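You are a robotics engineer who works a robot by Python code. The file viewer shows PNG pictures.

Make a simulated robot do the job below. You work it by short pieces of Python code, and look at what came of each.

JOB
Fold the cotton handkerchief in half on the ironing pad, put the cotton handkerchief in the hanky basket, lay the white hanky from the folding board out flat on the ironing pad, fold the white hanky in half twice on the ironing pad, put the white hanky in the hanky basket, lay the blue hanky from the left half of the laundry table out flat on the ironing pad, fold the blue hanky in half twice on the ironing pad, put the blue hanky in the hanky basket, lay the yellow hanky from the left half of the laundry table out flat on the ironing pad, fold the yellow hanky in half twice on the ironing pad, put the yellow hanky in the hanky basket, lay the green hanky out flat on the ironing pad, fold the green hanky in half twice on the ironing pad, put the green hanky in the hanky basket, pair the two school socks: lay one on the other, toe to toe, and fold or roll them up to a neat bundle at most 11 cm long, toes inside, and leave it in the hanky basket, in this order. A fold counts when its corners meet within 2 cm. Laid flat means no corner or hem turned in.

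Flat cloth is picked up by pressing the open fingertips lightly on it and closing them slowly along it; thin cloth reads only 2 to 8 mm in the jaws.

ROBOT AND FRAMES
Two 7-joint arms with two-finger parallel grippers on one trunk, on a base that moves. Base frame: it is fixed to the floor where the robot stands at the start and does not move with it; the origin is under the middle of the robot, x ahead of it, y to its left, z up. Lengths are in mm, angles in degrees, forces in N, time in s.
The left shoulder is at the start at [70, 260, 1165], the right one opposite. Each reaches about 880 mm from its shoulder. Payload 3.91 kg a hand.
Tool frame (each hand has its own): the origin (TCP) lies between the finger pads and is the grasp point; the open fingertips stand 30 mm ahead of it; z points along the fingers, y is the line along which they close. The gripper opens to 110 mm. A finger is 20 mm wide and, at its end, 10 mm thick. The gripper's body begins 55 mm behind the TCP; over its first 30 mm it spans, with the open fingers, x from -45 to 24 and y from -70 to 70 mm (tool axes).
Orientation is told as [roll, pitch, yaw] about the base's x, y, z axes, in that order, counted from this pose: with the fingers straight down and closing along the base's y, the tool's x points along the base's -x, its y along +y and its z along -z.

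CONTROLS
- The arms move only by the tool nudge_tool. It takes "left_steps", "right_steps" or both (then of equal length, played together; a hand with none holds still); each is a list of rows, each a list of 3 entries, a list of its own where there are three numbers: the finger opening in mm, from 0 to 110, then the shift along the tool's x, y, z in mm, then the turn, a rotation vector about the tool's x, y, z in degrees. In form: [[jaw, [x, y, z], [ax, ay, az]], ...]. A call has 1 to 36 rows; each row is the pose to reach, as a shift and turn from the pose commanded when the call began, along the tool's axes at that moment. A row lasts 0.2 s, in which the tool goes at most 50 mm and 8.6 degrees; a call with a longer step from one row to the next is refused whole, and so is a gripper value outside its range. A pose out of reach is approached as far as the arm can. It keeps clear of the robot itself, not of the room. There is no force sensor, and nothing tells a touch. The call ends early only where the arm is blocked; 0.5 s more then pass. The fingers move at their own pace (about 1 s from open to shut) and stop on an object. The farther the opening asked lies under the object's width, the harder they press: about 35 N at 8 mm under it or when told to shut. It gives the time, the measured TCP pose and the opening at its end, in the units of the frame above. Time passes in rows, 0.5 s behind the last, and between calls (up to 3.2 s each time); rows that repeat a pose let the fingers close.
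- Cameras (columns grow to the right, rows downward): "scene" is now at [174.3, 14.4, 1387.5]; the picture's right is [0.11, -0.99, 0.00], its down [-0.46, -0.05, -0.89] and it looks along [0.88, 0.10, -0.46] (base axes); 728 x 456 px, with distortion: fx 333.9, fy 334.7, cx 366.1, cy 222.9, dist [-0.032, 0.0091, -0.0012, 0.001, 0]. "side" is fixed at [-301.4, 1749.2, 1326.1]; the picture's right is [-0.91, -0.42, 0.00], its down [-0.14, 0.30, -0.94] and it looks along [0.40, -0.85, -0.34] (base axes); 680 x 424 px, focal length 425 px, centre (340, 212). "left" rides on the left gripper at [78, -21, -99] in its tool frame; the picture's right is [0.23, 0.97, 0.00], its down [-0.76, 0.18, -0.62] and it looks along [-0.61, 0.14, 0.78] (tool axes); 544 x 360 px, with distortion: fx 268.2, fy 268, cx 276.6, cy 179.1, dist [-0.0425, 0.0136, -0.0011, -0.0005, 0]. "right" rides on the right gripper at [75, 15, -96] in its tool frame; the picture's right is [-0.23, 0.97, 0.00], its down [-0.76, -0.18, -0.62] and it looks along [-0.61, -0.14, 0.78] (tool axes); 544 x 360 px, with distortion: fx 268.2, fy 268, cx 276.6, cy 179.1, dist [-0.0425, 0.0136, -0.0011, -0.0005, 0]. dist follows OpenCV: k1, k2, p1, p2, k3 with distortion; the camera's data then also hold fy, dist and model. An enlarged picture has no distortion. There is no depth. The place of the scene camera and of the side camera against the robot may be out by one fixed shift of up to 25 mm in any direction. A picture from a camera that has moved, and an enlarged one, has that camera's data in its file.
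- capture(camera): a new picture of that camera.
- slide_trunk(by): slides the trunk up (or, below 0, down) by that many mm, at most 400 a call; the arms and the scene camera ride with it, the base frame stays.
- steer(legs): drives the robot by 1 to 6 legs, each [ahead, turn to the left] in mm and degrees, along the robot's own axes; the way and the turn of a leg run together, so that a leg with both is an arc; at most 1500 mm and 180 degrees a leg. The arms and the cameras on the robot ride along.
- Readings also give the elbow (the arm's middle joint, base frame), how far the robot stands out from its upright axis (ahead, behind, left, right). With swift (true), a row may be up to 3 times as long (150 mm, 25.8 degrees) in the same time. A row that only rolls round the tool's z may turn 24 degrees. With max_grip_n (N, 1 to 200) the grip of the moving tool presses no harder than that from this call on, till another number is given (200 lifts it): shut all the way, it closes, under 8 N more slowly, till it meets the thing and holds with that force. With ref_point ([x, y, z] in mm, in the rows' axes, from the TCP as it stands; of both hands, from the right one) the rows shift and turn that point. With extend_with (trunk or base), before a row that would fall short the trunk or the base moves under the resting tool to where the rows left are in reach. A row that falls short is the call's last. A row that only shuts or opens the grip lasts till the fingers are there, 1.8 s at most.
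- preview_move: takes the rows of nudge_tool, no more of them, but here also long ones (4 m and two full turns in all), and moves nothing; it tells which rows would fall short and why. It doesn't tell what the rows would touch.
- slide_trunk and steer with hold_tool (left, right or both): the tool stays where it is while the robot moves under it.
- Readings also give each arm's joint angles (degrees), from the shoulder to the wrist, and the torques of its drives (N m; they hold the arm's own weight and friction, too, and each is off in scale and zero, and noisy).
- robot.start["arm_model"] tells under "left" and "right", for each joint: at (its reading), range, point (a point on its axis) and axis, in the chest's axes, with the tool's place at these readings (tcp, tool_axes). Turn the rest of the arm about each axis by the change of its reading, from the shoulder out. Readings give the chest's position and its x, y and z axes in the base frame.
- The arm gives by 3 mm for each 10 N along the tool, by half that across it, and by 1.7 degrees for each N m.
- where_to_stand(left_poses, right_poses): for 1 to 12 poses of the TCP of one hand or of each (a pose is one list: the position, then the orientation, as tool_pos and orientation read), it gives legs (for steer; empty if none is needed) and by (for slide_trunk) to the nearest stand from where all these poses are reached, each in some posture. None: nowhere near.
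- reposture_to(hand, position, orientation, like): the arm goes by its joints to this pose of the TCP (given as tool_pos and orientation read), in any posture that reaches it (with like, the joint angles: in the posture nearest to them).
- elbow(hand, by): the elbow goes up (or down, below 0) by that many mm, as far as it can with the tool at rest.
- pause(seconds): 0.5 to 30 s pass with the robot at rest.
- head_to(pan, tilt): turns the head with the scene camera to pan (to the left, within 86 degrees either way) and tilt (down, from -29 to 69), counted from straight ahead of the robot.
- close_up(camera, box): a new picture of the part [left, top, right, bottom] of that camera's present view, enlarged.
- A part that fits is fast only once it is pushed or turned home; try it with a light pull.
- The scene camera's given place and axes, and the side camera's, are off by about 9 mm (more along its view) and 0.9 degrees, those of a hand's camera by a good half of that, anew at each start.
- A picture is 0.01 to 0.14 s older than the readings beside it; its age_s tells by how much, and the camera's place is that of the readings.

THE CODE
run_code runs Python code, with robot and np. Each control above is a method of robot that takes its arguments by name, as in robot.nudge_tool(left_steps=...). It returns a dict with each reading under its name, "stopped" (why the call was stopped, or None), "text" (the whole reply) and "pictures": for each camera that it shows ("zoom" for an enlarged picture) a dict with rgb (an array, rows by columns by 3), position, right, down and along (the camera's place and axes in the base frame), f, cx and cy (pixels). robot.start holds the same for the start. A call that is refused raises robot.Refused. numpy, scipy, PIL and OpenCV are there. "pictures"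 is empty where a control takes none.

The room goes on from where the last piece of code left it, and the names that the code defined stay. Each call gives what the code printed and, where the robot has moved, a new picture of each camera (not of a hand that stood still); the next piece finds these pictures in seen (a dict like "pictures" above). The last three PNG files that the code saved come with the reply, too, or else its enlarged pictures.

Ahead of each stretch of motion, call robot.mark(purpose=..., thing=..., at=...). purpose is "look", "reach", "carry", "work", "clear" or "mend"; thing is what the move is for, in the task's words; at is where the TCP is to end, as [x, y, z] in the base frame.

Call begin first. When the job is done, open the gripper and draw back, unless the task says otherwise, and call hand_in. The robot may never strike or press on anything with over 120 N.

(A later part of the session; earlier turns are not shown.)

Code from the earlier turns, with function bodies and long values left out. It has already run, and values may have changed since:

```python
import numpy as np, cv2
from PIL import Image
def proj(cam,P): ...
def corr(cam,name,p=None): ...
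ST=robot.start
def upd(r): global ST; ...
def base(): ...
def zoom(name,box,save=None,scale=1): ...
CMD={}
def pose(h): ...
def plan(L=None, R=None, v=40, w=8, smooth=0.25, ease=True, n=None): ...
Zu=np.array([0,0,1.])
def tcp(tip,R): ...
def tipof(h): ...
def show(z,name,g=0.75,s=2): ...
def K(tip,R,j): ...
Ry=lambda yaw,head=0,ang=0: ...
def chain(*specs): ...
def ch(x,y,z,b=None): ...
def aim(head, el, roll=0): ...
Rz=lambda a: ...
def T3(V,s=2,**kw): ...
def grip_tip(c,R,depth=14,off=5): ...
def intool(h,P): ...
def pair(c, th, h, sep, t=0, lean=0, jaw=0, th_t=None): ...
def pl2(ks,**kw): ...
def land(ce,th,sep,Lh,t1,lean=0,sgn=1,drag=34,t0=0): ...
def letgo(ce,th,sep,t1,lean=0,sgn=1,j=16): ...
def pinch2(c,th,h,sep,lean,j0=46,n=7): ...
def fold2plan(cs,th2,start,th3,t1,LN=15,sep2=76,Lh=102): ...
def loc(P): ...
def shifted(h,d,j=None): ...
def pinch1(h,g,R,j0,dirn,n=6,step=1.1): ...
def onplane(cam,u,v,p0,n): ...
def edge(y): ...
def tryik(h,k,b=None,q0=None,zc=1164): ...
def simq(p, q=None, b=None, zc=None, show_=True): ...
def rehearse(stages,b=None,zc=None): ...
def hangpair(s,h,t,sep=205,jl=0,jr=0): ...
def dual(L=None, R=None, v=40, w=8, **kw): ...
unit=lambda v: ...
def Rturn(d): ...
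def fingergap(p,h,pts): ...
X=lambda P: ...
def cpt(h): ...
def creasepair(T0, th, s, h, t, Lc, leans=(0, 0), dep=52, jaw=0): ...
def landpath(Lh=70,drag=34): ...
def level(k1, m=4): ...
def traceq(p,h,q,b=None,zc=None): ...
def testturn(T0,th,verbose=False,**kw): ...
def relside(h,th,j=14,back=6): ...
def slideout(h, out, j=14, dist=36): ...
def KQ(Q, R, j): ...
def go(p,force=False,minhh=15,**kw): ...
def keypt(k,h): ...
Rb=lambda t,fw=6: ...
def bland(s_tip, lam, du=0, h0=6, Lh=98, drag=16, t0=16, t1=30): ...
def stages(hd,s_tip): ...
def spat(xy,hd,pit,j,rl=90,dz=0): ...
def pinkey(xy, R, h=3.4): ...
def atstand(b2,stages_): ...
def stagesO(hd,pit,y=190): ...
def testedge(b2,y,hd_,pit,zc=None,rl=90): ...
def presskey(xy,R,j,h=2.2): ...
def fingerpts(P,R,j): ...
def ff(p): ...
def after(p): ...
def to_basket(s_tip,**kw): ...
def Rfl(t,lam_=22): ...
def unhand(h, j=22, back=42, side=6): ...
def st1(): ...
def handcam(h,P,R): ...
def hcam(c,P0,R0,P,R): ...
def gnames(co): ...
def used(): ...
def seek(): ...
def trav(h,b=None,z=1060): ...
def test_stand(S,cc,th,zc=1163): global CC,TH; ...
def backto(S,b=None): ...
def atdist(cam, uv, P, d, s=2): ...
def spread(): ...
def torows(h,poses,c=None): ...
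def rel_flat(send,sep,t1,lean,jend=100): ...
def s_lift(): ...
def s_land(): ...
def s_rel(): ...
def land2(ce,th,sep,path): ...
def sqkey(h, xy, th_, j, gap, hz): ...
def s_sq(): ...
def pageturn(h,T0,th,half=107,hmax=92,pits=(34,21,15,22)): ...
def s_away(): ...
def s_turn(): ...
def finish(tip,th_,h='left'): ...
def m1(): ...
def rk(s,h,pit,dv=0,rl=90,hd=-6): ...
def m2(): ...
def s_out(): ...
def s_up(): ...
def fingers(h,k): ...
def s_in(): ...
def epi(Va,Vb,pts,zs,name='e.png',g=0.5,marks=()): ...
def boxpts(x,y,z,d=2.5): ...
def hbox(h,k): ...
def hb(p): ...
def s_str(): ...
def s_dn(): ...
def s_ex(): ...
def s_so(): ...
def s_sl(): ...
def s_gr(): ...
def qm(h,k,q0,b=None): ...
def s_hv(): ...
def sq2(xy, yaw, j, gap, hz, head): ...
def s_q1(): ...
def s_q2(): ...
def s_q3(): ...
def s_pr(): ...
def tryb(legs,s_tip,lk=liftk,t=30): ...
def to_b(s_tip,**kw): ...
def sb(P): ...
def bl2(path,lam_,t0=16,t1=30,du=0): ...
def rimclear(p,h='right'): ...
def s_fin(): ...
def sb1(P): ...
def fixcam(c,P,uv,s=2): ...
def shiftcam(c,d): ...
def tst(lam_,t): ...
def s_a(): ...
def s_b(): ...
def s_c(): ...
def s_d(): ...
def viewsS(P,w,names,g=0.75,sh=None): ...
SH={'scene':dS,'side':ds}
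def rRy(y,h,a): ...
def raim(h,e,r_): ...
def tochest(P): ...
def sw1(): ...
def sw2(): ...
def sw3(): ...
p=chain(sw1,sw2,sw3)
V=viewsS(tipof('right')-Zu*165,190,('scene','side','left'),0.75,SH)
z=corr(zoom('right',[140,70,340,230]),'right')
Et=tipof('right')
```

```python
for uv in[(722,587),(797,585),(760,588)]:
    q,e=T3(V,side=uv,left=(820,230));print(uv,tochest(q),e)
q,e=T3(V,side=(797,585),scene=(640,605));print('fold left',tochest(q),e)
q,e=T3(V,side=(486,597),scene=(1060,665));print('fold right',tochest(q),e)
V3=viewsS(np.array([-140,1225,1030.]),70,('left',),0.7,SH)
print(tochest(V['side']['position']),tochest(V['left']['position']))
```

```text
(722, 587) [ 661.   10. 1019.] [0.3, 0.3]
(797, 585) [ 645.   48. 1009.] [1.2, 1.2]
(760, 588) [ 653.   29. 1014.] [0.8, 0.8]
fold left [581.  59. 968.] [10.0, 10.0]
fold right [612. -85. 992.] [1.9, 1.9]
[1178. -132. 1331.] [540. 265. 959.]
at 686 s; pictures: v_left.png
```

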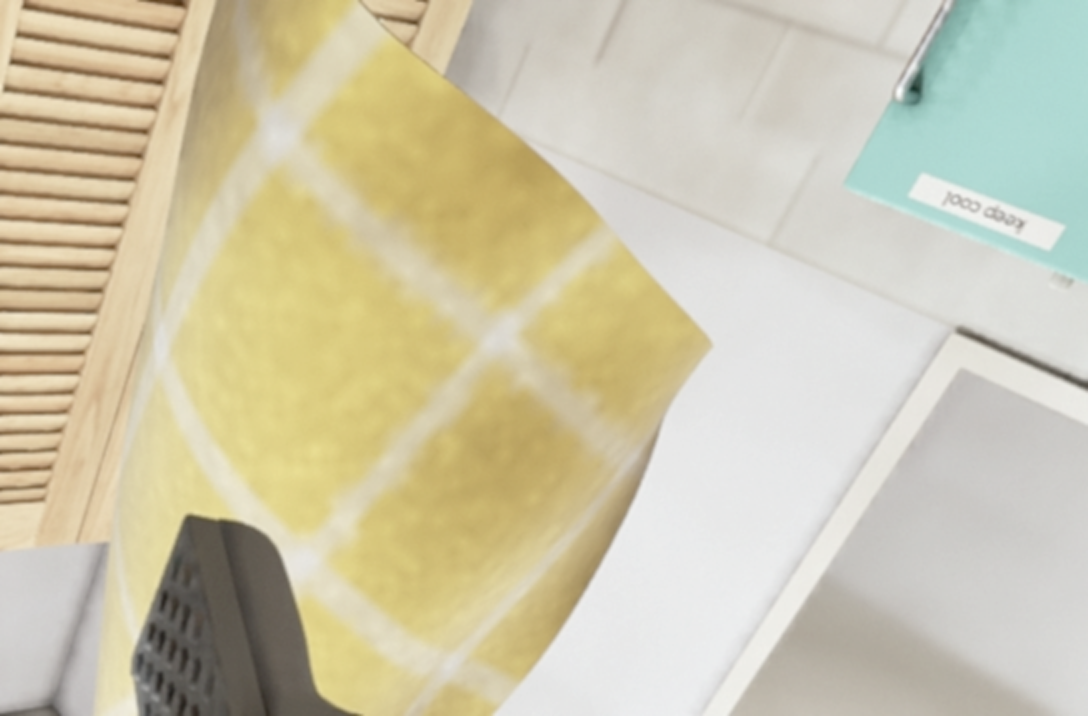

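```python
def dch(x,y,z): return ch(x,y,z)-ch(0,0,0)
dH=dch(-60,3,70);Bq=ch(648,-18,1013)+dH
for hd_,el in((-112,25),(-105,28),(-120,20)):
    Rl=raim(hd_,el,180);tl=grip_tip(Bq,Rl,17,4)
    def s1(): return dual(L=[K(ch(600,125,1010),raim(-103,10,180),22),K(tl-Rl[:,2]*55,Rl,22)],R=[shifted('right',dH)],v=28,w=7)
    print('=====',hd_,el);rehearse([('pre',s1),('in',lambda:plan(L=[K(tl,Rl,22)]))])
    P=hbox('left',K(tl,Rl,22));Dq=ch(661,10,1019)+dH
    print('D clearance',np.linalg.norm(P-Dq,axis=1).min().round(0),np.linalg.norm(P-(ch(645,35,1012)+dH),axis=1).min().round(0),'lowest',P[:,2].min().round(0))
```

```text
===== -112 25
pre 8 rows, hh 223
left {'wall': 999, 'back': 999, 'shelf': 999, 'top': 860, 'err': 0} end q [ 64.  19. -70.  56.   0.  81.  81.] elbow [-307.  853. 1016.]
right {'wall': 999, 'back': 883, 'shelf': 668, 'top': 531, 'err': 0} end q [ 151.   16. -124.   91.  -22.   42.  -99.] elbow [ 356. 1100. 1482.]
   left margin [94, 42, 57, 54, 79, 34, 91] err 0.1
   right margin [19, 37, 20, 53, 62, 73, 67] err 0.2
in 2 rows, hh 196
left {'wall': 999, 'back': 999, 'shelf': 999, 'top': 858, 'err': 0} end q [ 65.  17. -70.  63.  -0.  72.  81.] elbow [-301.  861. 1018.]
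   left margin [105, 40, 77, 58, 84, 39, 91] err 0.0
D clearance 10.0 3.0 lowest 931.0
===== -105 28
pre 8 rows, hh 224
left {'wall': 999, 'back': 999, 'shelf': 999, 'top': 860, 'err': 0} end q [ 59.  22. -67.  65.   4.  71.  80.] elbow [-316.  825.  992.]
right {'wall': 999, 'back': 883, 'shelf': 668, 'top': 531, 'err': 0} end q [ 151.   16. -124.   91.  -22.   42.  -99.] elbow [ 356. 1100. 1482.]
   left margin [94, 45, 57, 58, 79, 40, 92] err 0.1
   right margin [19, 37, 20, 53, 62, 73, 67] err 0.2
in 2 rows, hh 196
left {'wall': 999, 'back': 999, 'shelf': 999, 'top': 857, 'err': 0} end q [ 61.  19. -68.  70.   3.  63.  79.] elbow [-306.  841.  998.]
   left margin [109, 42, 79, 66, 80, 48, 92] err 0.0
D clearance 6.0 6.0 lowest 927.0
===== -120 20
pre 8 rows, hh 221
left {'wall': 999, 'back': 999, 'shelf': 999, 'top': 857, 'err': 0} end q [ 71.  13. -76.  42.  -3.  94.  81.] elbow [-287.  891. 1051.]
right {'wall': 999, 'back': 883, 'shelf': 668, 'top': 531, 'err': 0} end q [ 151.   16. -124.   91.  -22.   42.  -99.] elbow [ 356. 1100. 1482.]
   left margin [94, 36, 57, 40, 79, 21, 91] err 0.3
   right margin [19, 37, 20, 53, 62, 73, 67] err 0.2
in 2 rows, hh 196
left {'wall': 999, 'back': 999, 'shelf': 999, 'top': 858, 'err': 0} end q [ 71.  14. -75.  54.  -3.  83.  81.] elbow [-291.  886. 1049.]
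   left margin [99, 37, 72, 47, 81, 27, 91] err 0.0
D clearance 8.0 2.0 lowest 939.0
at 686 s; pictures: none, as the robot has not moved
```

```python
Rl=raim(-117,28,180);tl=grip_tip(Bq,Rl,17,4)
p=dual(L=[K(ch(610,125,1005),raim(-105,12,180),22),K(tl-Rl[:,2]*62,Rl,22)],R=[shifted('right',dH)],v=26,w=7)
robot.mark(purpose='reach',thing='yellow hanky: the next corner',at=[float(x) for x in tcp(tl,Rl).round(0)])
go(p)
V=viewsS(Bq+Zu*5,55,('side','left'),0.7,SH)
```

```text
left {'wall': 999, 'back': 999, 'shelf': 999, 'top': 849, 'err': 0} end q [ 65.  13. -68.  45.  -3.  92.  80.] elbow [-281.  879. 1017.]
right {'wall': 999, 'back': 883, 'shelf': 668, 'top': 531, 'err': 0} end q [ 151.   16. -124.   91.  -22.   42.  -99.] elbow [ 356. 1100. 1482.]
9 rows; every row is in reach
left [-160.2 1197.3 1050.3] [-179.8, -61.9, -175.1] gap 21.6 err [-1.1  0.8 -1. ] 0.1 q [65, 13, -68, 44, -5, 92, 78] tq [27.21, 0.75, 6.8, 3.78] elb [-281.0, 880.0, 1019.0]
right [ -67.1 1147.9 1319.7] [33.8, 22.9, 67.0] gap 1.7 err [-2.   1.2 -1.3] 0.1 q [151, 16, -123, 91, -22, 41, -100] tq [16.92, 0.48, 4.56, -7.23] elb [355.0, 1102.0, 1481.0]
t 688.5 chest [207.9, 696.1, 1165.7]
at 691 s; pictures: scene, right, left, side, v_side.png, v_left.png
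```

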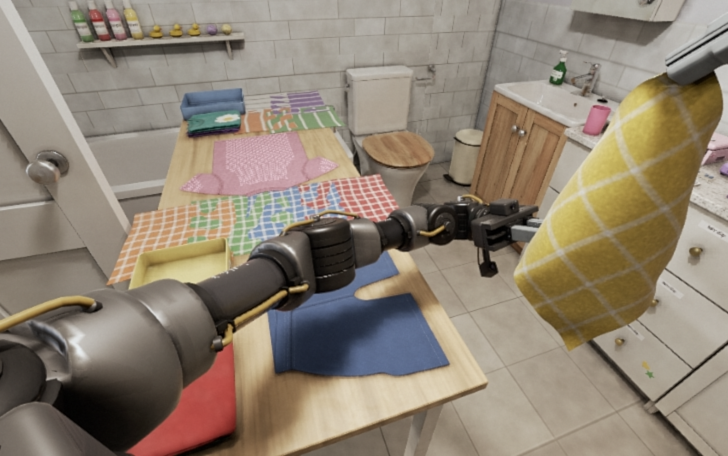

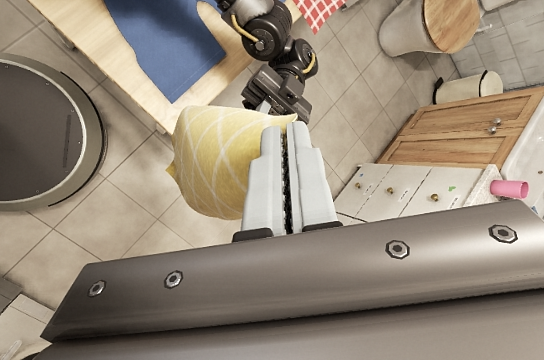

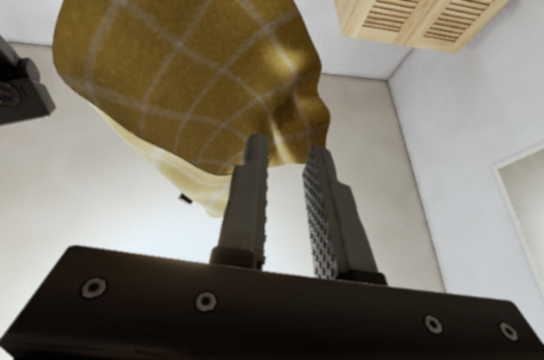

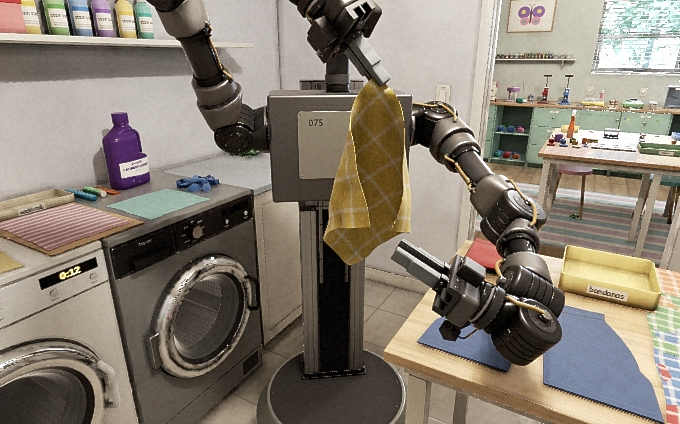

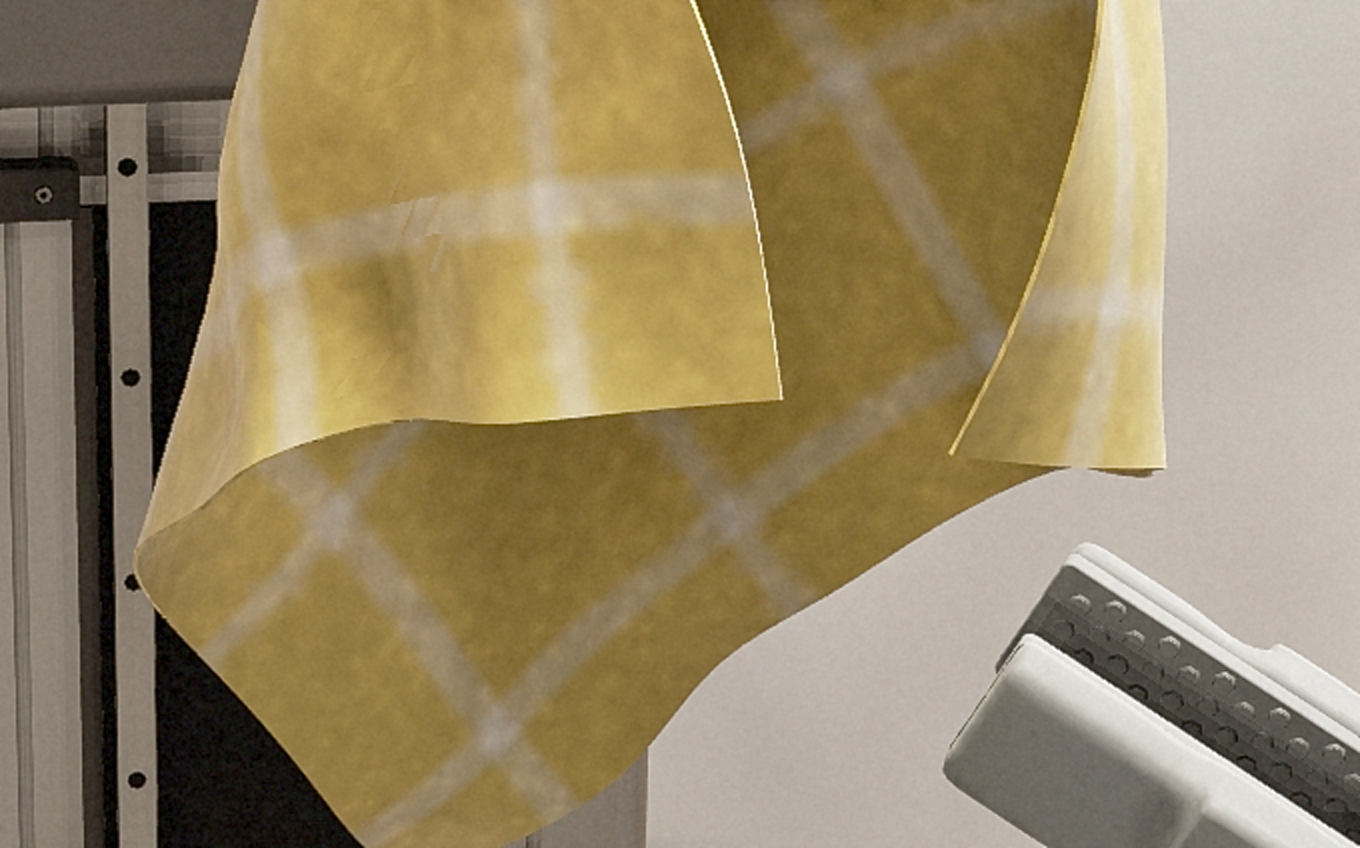

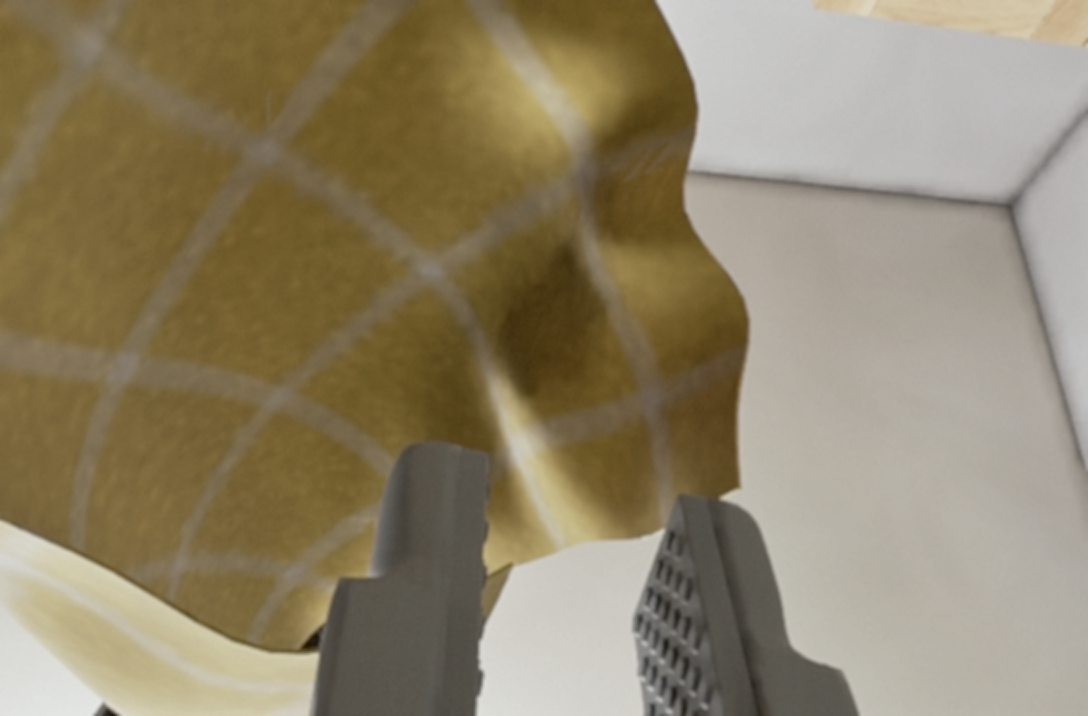

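```python
Pn,Rn=pose('left');j_=ST['left_finger_gap']
tp=np.array([Pn+Rn@np.array([sx*10,sy*j_/2,30.]) for sx in(-1,1) for sy in(-1,1)]);print({k:(proj(V[k],tp)*2).round(0).tolist() for k in V})
for nm,a,b in[('B',(782,400),(740,488)),('bottom stripe',(575,416),(745,352)),('cross',(545,205),(650,400)),('hem stripe',(750,198),(668,525)),('cross2',(275,265),(580,178)),('D',(951,455),(510,567))]:
    q,e=T3(V,side=a,left=b);print(nm,tochest(q),e,intool('left',q))
```

```text
{'side': [[1055.0, 554.0], [1019.0, 618.0], [979.0, 666.0], [941.0, 733.0]], 'left': [[458.0, 590.0], [626.0, 622.0], [493.0, 451.0], [675.0, 489.0]]}
B [ 622.  -16. 1101.] [7.8, 7.8] [-18.7  30.2  71.8]
bottom stripe [ 610.  -38. 1095.] [5.8, 5.8] [-2.5 29.2 91.4]
cross [ 600.  -40. 1121.] [5.0, 5.0] [-22.2  21.4 109.3]
hem stripe [ 617.  -20. 1126.] [7.5, 7.5] [-38.2  26.6  88.9]
cross2 [ 567.  -67. 1105.] [0.1, 0.1] [ 10.3   3.4 136.4]
D [ 602.   17. 1089.] [0.0, 0.0] [-17.7  -2.5  48.4]
at 691 s; pictures: none, as the robot has not moved
```

```python
V=viewsS(Bq+Zu*5,55,('side','left'),0.7,SH)
```

```text
at 692 s; pictures: v_side.png, v_left.png
```

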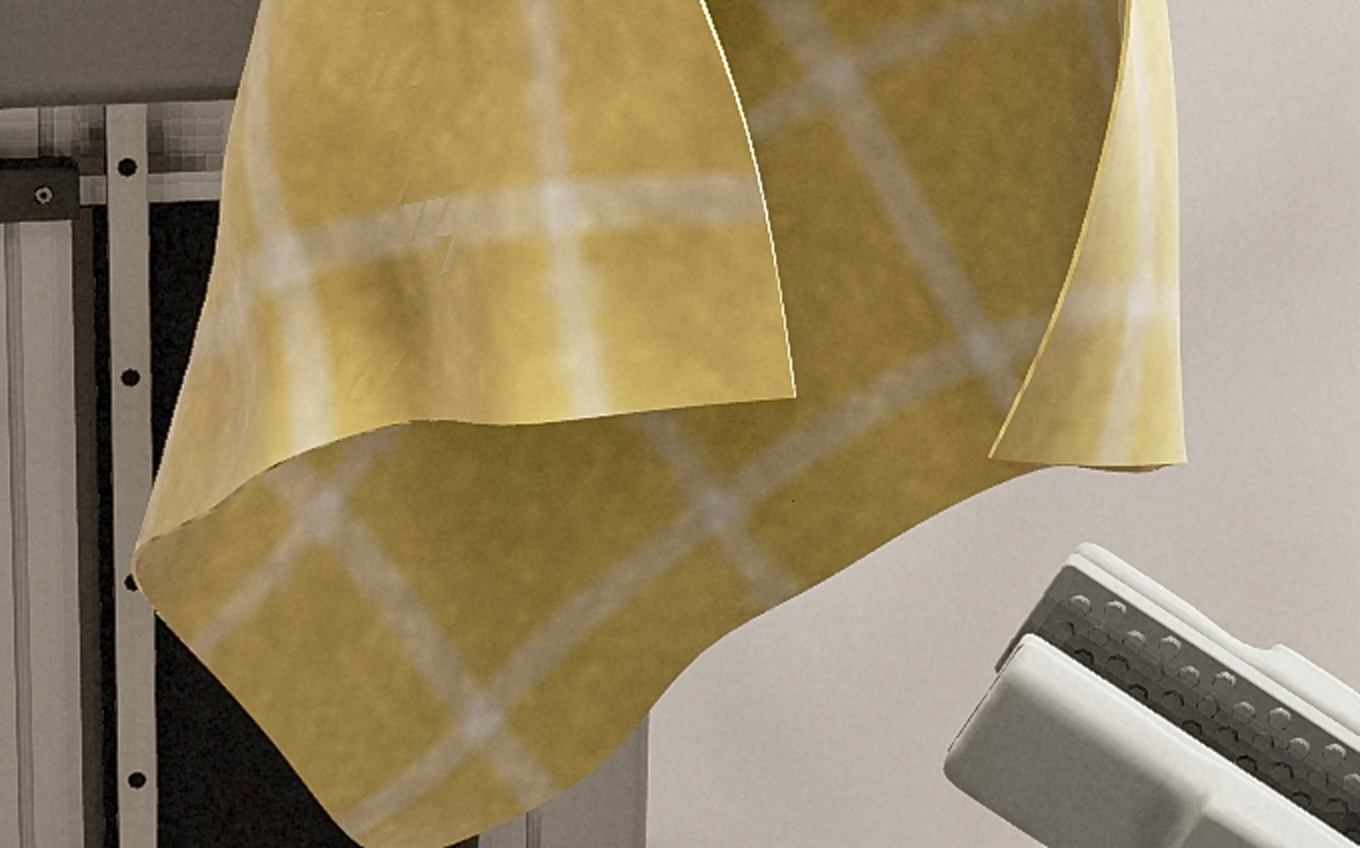

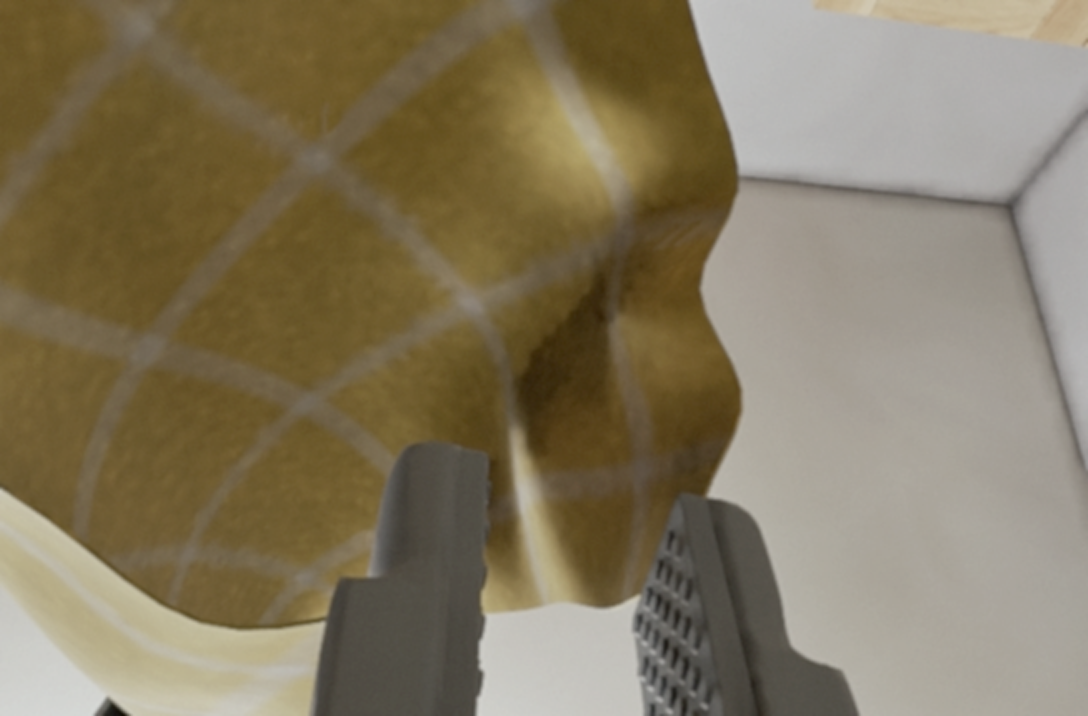

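```python
ims=[]
for i in range(6):
    r=robot.close_up(camera='left',box=[180,70,400,230]);ims.append(r['pictures']['zoom']['rgb']);print(r.get('t'),r['text'][:60])
Image.fromarray(np.vstack([np.hstack(ims[:3]),np.hstack(ims[3:])])).save('seq.png')
```

```text
None 2.21 times; it has an f, cx and cy of its own
None 2.21 times; it has an f, cx and cy of its own
None 2.21 times; it has an f, cx and cy of its own
None 2.21 times; it has an f, cx and cy of its own
None 2.21 times; it has an f, cx and cy of its own
None 2.21 times; it has an f, cx and cy of its own
at 692 s; pictures: seq.png
```

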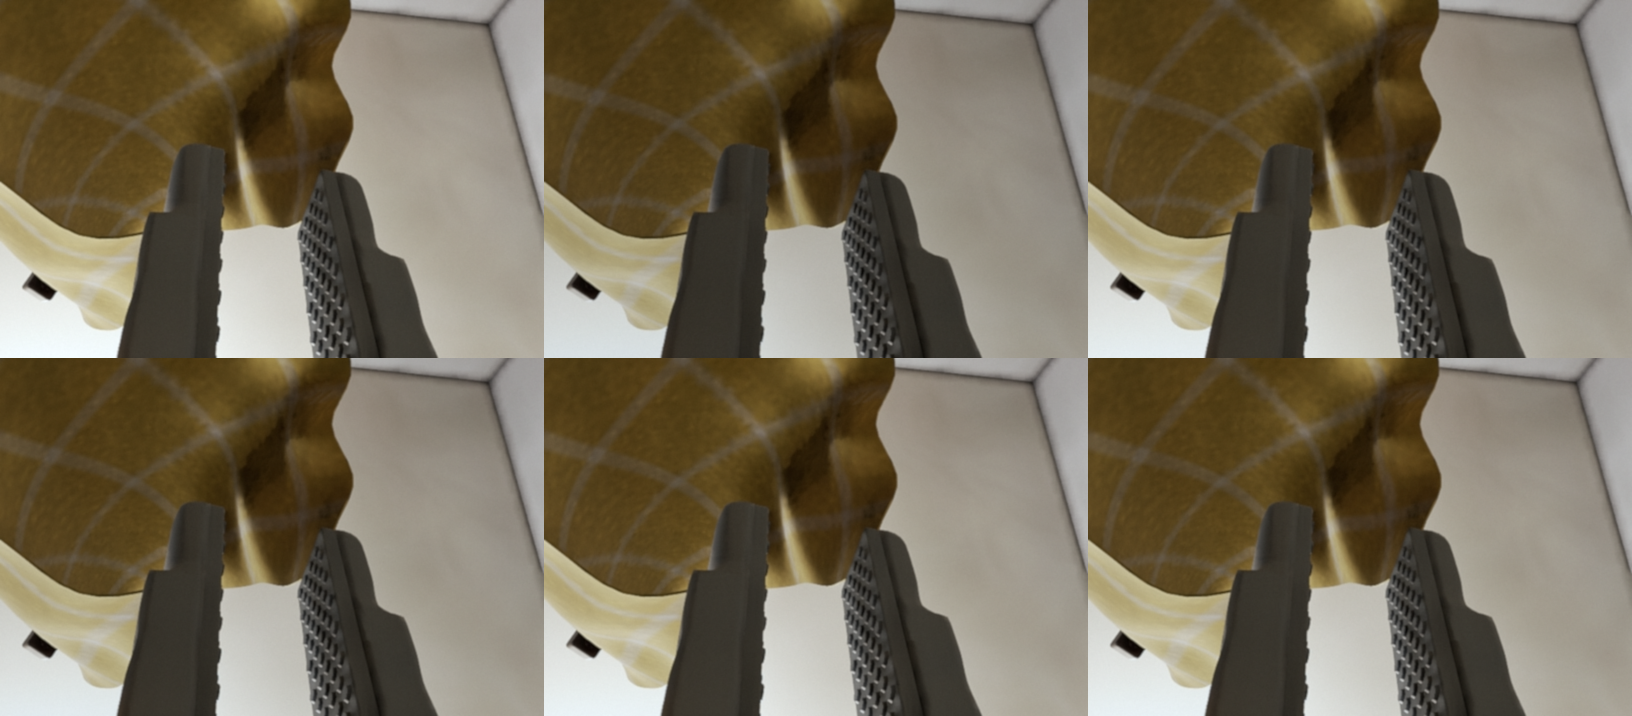

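```python
Va=V
upd(robot.pause(seconds=2.5))
V=viewsS(Bq+Zu*5,55,('side','left'),0.7,SH)
```

```text
at 695 s; pictures: scene, side, v_side.png, v_left.png
```

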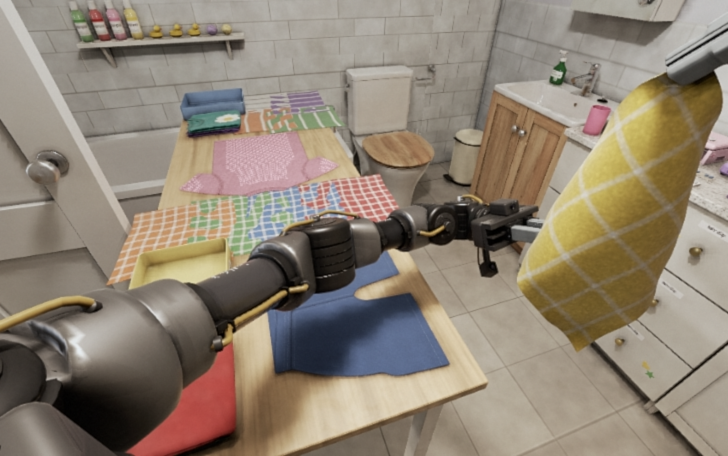

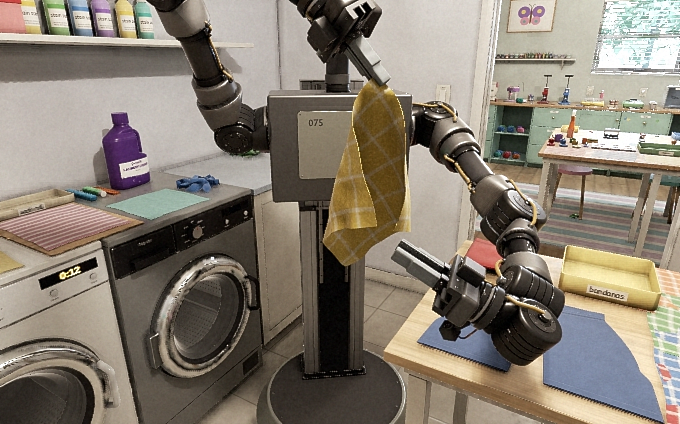

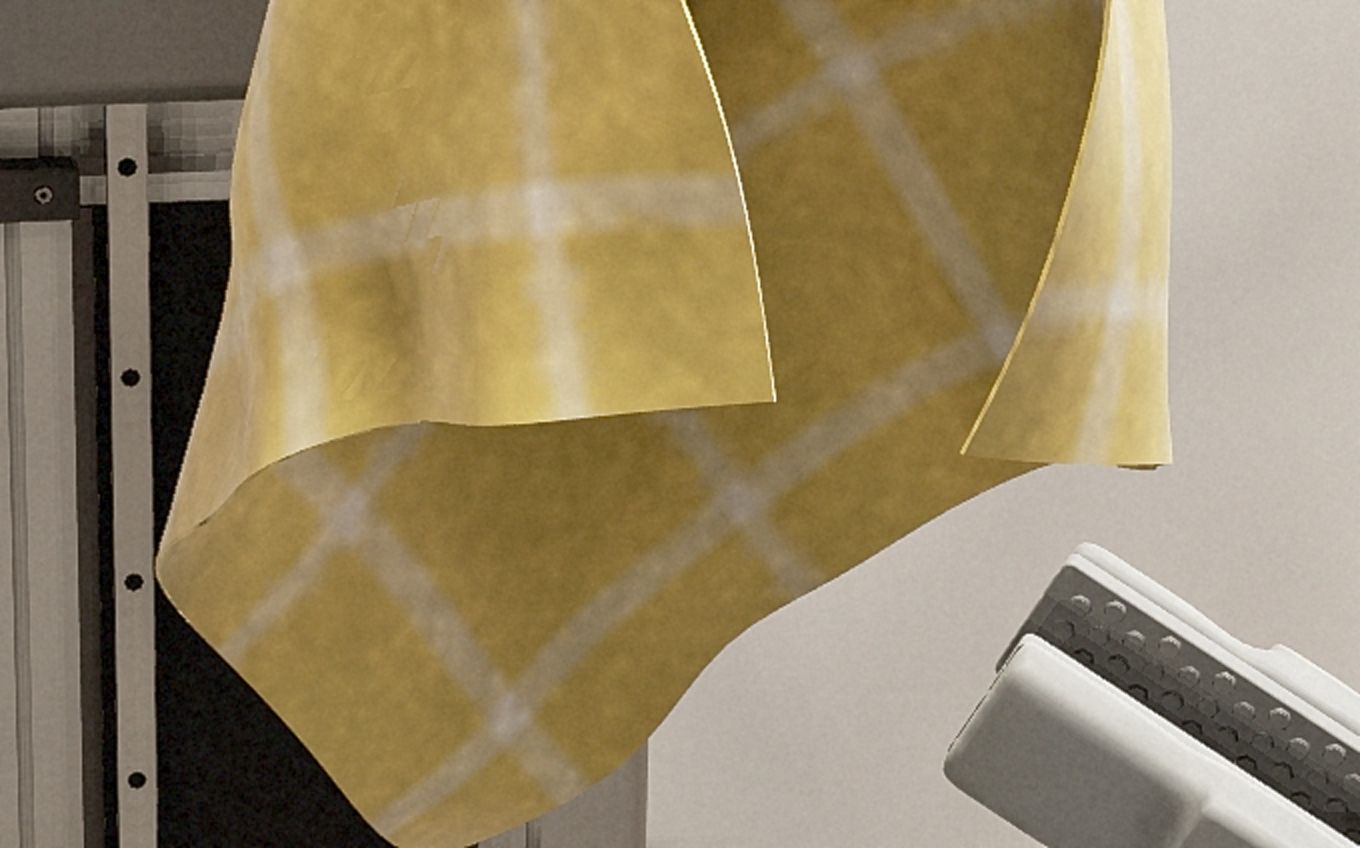

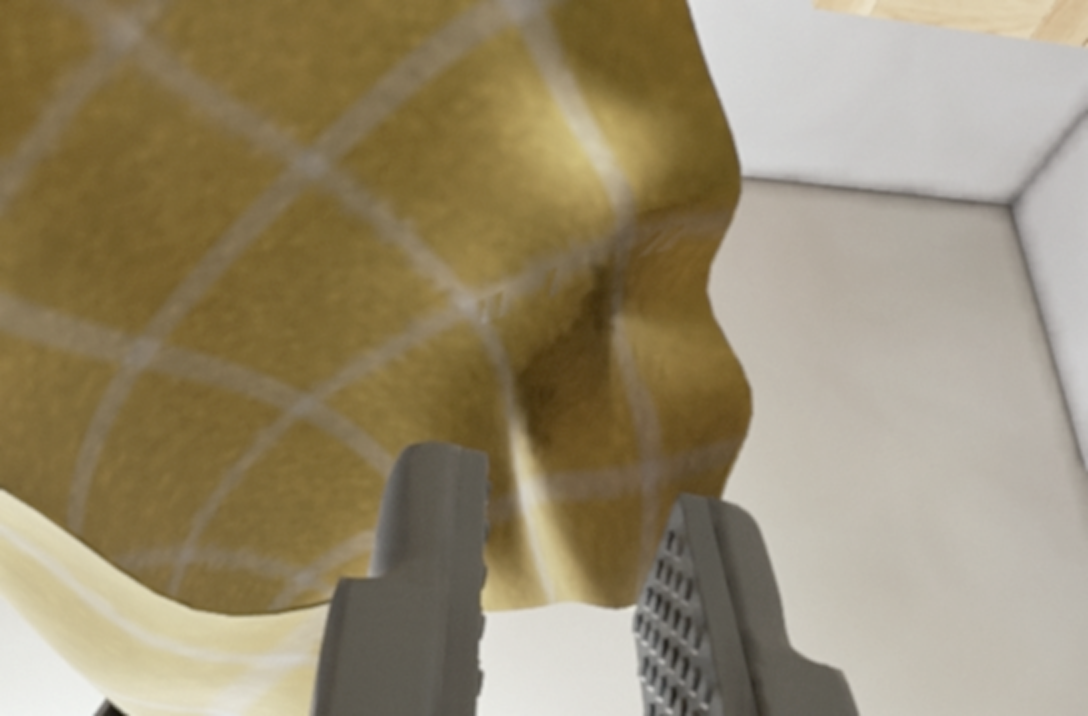

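```python
pp={}
for nm,a,b in[('bottom stripe',(570,418),(738,450)),('cross',(540,205),(650,478)),('cross2',(283,265),(625,235)),('bottom2',(305,452),(728,215)),('hem stripe',(745,198),(640,600))]:
    q,e=T3(V,side=a,left=b);pp[nm]=q;print(nm,tochest(q),e,intool('left',q))
for ref,d in(('bottom stripe',27),('cross',37)):
    a,b,m=atdist(V['side'],(777,402),pp[ref],d);print(tochest(a),intool('left',a),(proj(V['left'],a)*2).round(0),tochest(b),intool('left',b),(proj(V['left'],b)*2).round(0),m)
```

```text
bottom stripe [ 619.  -35. 1104.] [0.8, 0.8] [-12.8  36.2  89.5]
cross [ 609.  -38. 1128.] [0.9, 0.9] [-31.   27.8 106.9]
cross2 [ 579.  -67. 1110.] [0.4, 0.4] [  3.3  14.3 133.5]
bottom2 [ 595.  -65. 1091.] [0.8, 0.8] [ 16.4  28.  117. ]
hem stripe [ 621.  -15. 1131.] [0.2, 0.2] [-45.9  28.   86.1]
[ 633.  -13. 1110.] [-30.5  38.4  69.2] [[735. 601.]] [ 614.   -9. 1102.] [-21.4  19.7  69.8] [[643. 533.]] 24.9
[ 624.  -11. 1106.] [-25.8  29.   69.5] [[689. 567.]] [ 624.  -11. 1106.] [-25.8  29.   69.5] [[689. 567.]] 37.8
at 695 s; pictures: none, as the robot has not moved
```

```python
Bq=ch(626,-11,1107);Rl=raim(-111,3,180);tl=grip_tip(Bq,Rl,17,6)
print(tochest(tipof('left')),tochest(tl))
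p=plan(L=[K(ch(640,20,1078),raim(-114,18,180),22),K(tl-Rl[:,2]*35,Rl,22)],v=14,w=6);simq(p)
Dq=ch(603,17,1089);print([round(np.linalg.norm(hbox('left',k)-Dq,axis=1).min()) for k in p['left']])
go(p)
V=viewsS(Bq+Zu*5,45,('side','left'),0.7,SH)
```

```text
[ 607.   22. 1065.] [ 620.  -27. 1114.]
   left margin [86, 35, 60, 35, 77, 22, 93] err 0.3
[18, 18, 21, 16, 12, 14, 17]
left {'wall': 999, 'back': 999, 'shelf': 999, 'top': 852, 'err': 0} end q [ 84.  19. -87.  52.  -7.  78.  79.] elbow [-322.  879. 1128.]
7 rows; every row is in reach
left [-164.  1224.  1109.2] [-179.6, -86.8, -169.5] gap 21.6 err [-2.   0.6 -1.3] 0.2 q [84, 18, -87, 50, -8, 79, 79] tq [28.56, -0.67, 6.93, 1.3] elb [-320.0, 880.0, 1128.0]
right [ -67.  1147.6 1319.8] [33.8, 22.9, 67.0] gap 1.7 err [-1.9  0.9 -1.2] 0.1 q [151, 16, -123, 91, -22, 41, -100] tq [16.89, 0.47, 4.3, -7.25] elb [355.0, 1102.0, 1481.0]
t 696.6 chest [208.1, 695.8, 1165.7]
at 697 s; pictures: scene, left, side, v_side.png, v_left.png
```

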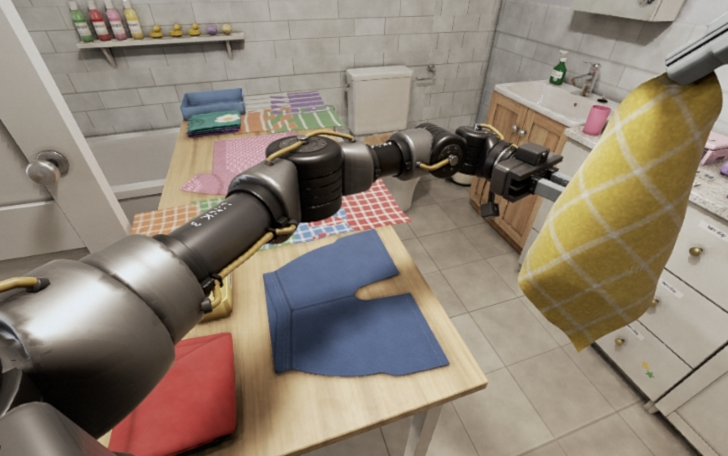

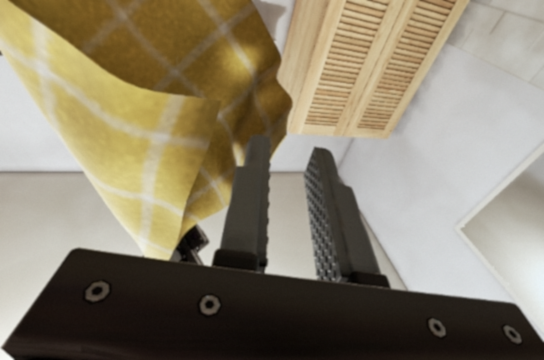

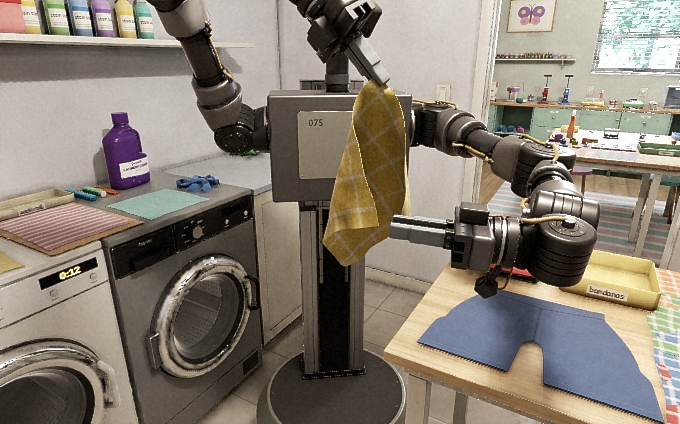

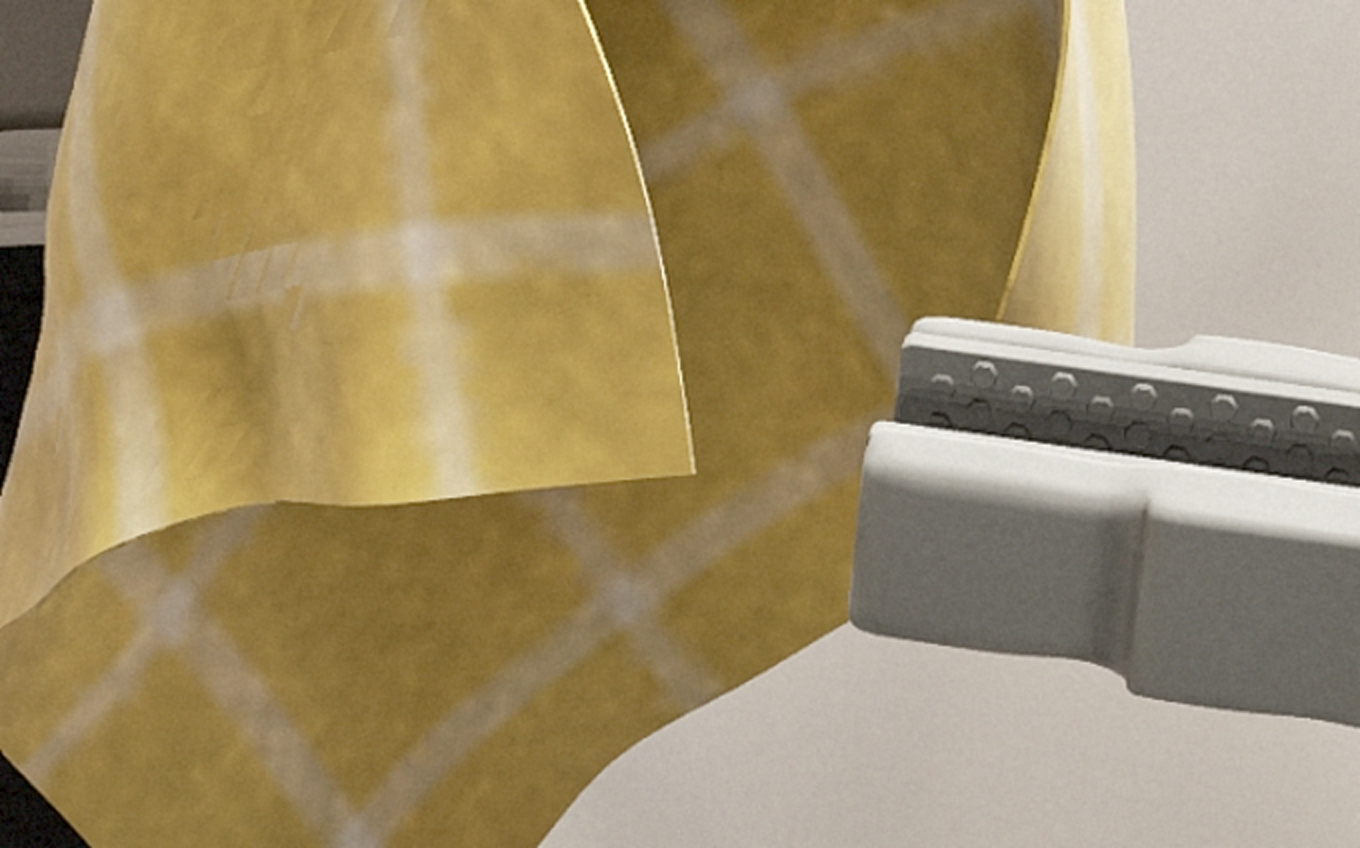

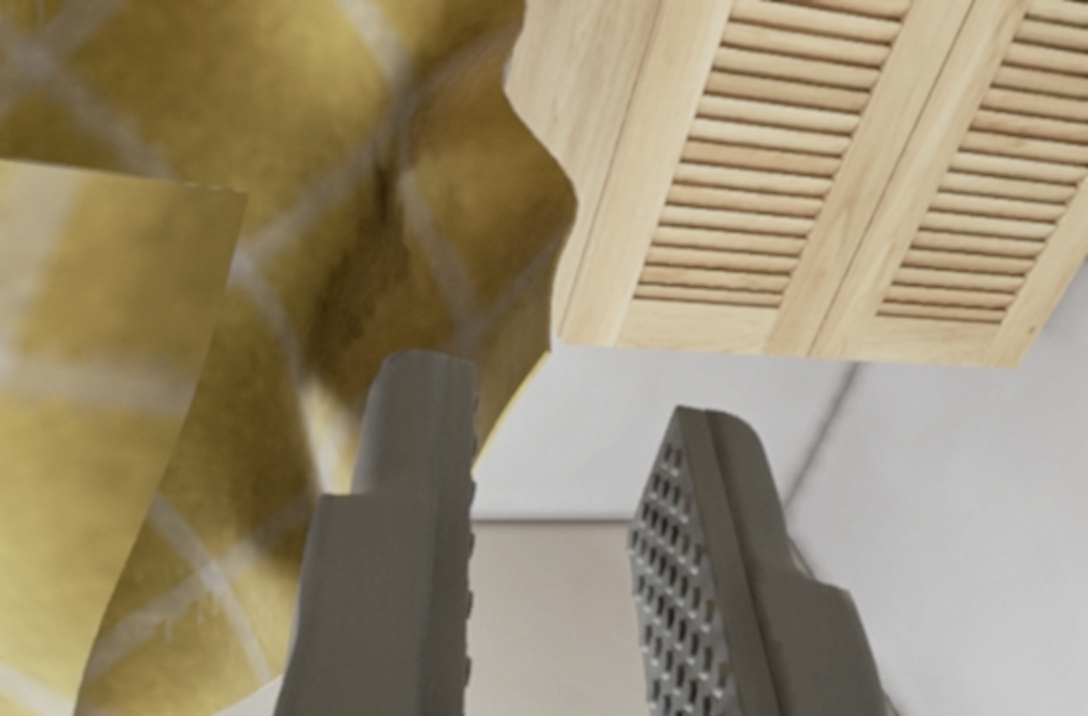

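```python
Pn,Rn=pose('left');j_=ST['left_finger_gap']
tp=np.array([Pn+Rn@np.array([sx*10,sy*j_/2,30.]) for sx in(-1,1) for sy in(-1,1)]);print({k:(proj(V[k],tp)*2).round(0).tolist() for k in V})
for nm,a,b in[('B',(695,473),(549,352)),('bottom stripe',(455,497),(558,248)),('cross',(420,245),(466,338)),('hem stripe',(655,243),(478,465))]:
    q,e=T3(V,side=a,left=b);print(nm,tochest(q),e,intool('left',q))
```

```text
{'side': [[894.0, 338.0], [866.0, 409.0], [876.0, 512.0], [848.0, 588.0]], 'left': [[444.0, 506.0], [621.0, 540.0], [482.0, 360.0], [674.0, 400.0]]}
B [ 627.  -10. 1108.] [0.7, 0.7] [ 3.6 -0.8 48.1]
bottom stripe [ 620.  -33. 1105.] [2.3, 2.3] [ 7.9  1.  72.6]
cross [ 609.  -36. 1128.] [0.6, 0.6] [-14.7  -8.2  80.7]
hem stripe [ 621.  -13. 1132.] [0.6, 0.6] [-19.8  -4.8  55.1]
at 697 s; pictures: none, as the robot has not moved
```

```python
P_,Rl=CMD['left'];Pg=P_+Rn@np.array([-3,-2,36.])
p=chain(lambda:plan(L=[(Pg,Rl,22)],v=16),lambda:{'left':[(Pg,Rl,22),(Pg,Rl,22),(Pg,Rl,0)]})
go(p)
V=viewsS(tipof('left'),45,('side','left'),0.7,SH)
```

```text
left {'wall': 999, 'back': 999, 'shelf': 999, 'top': 883, 'err': 0} end q [ 84.  18. -86.  57.  -8.  72.  79.] elbow [-318.  882. 1128.]
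7 rows; every row is in reach
left [-127.7 1229.1 1114.4] [-178.2, -86.8, -170.9] gap 0.8 err [-1.2  0.9 -1.1] 0.3 q [84, 18, -86, 56, -8, 73, 79] tq [28.23, -0.55, 8.54, 1.51] elb [-317.0, 883.0, 1127.0]
right [ -67.  1147.9 1319.7] [33.8, 22.9, 67.0] gap 1.7 err [-1.9  1.2 -1.3] 0.1 q [151, 16, -123, 91, -22, 41, -100] tq [16.49, 0.92, 4.53, -7.19] elb [355.0, 1102.0, 1481.0]
t 699.5 chest [208.1, 696.0, 1165.7]
at 700 s; pictures: scene, left, side, v_side.png, v_left.png
```

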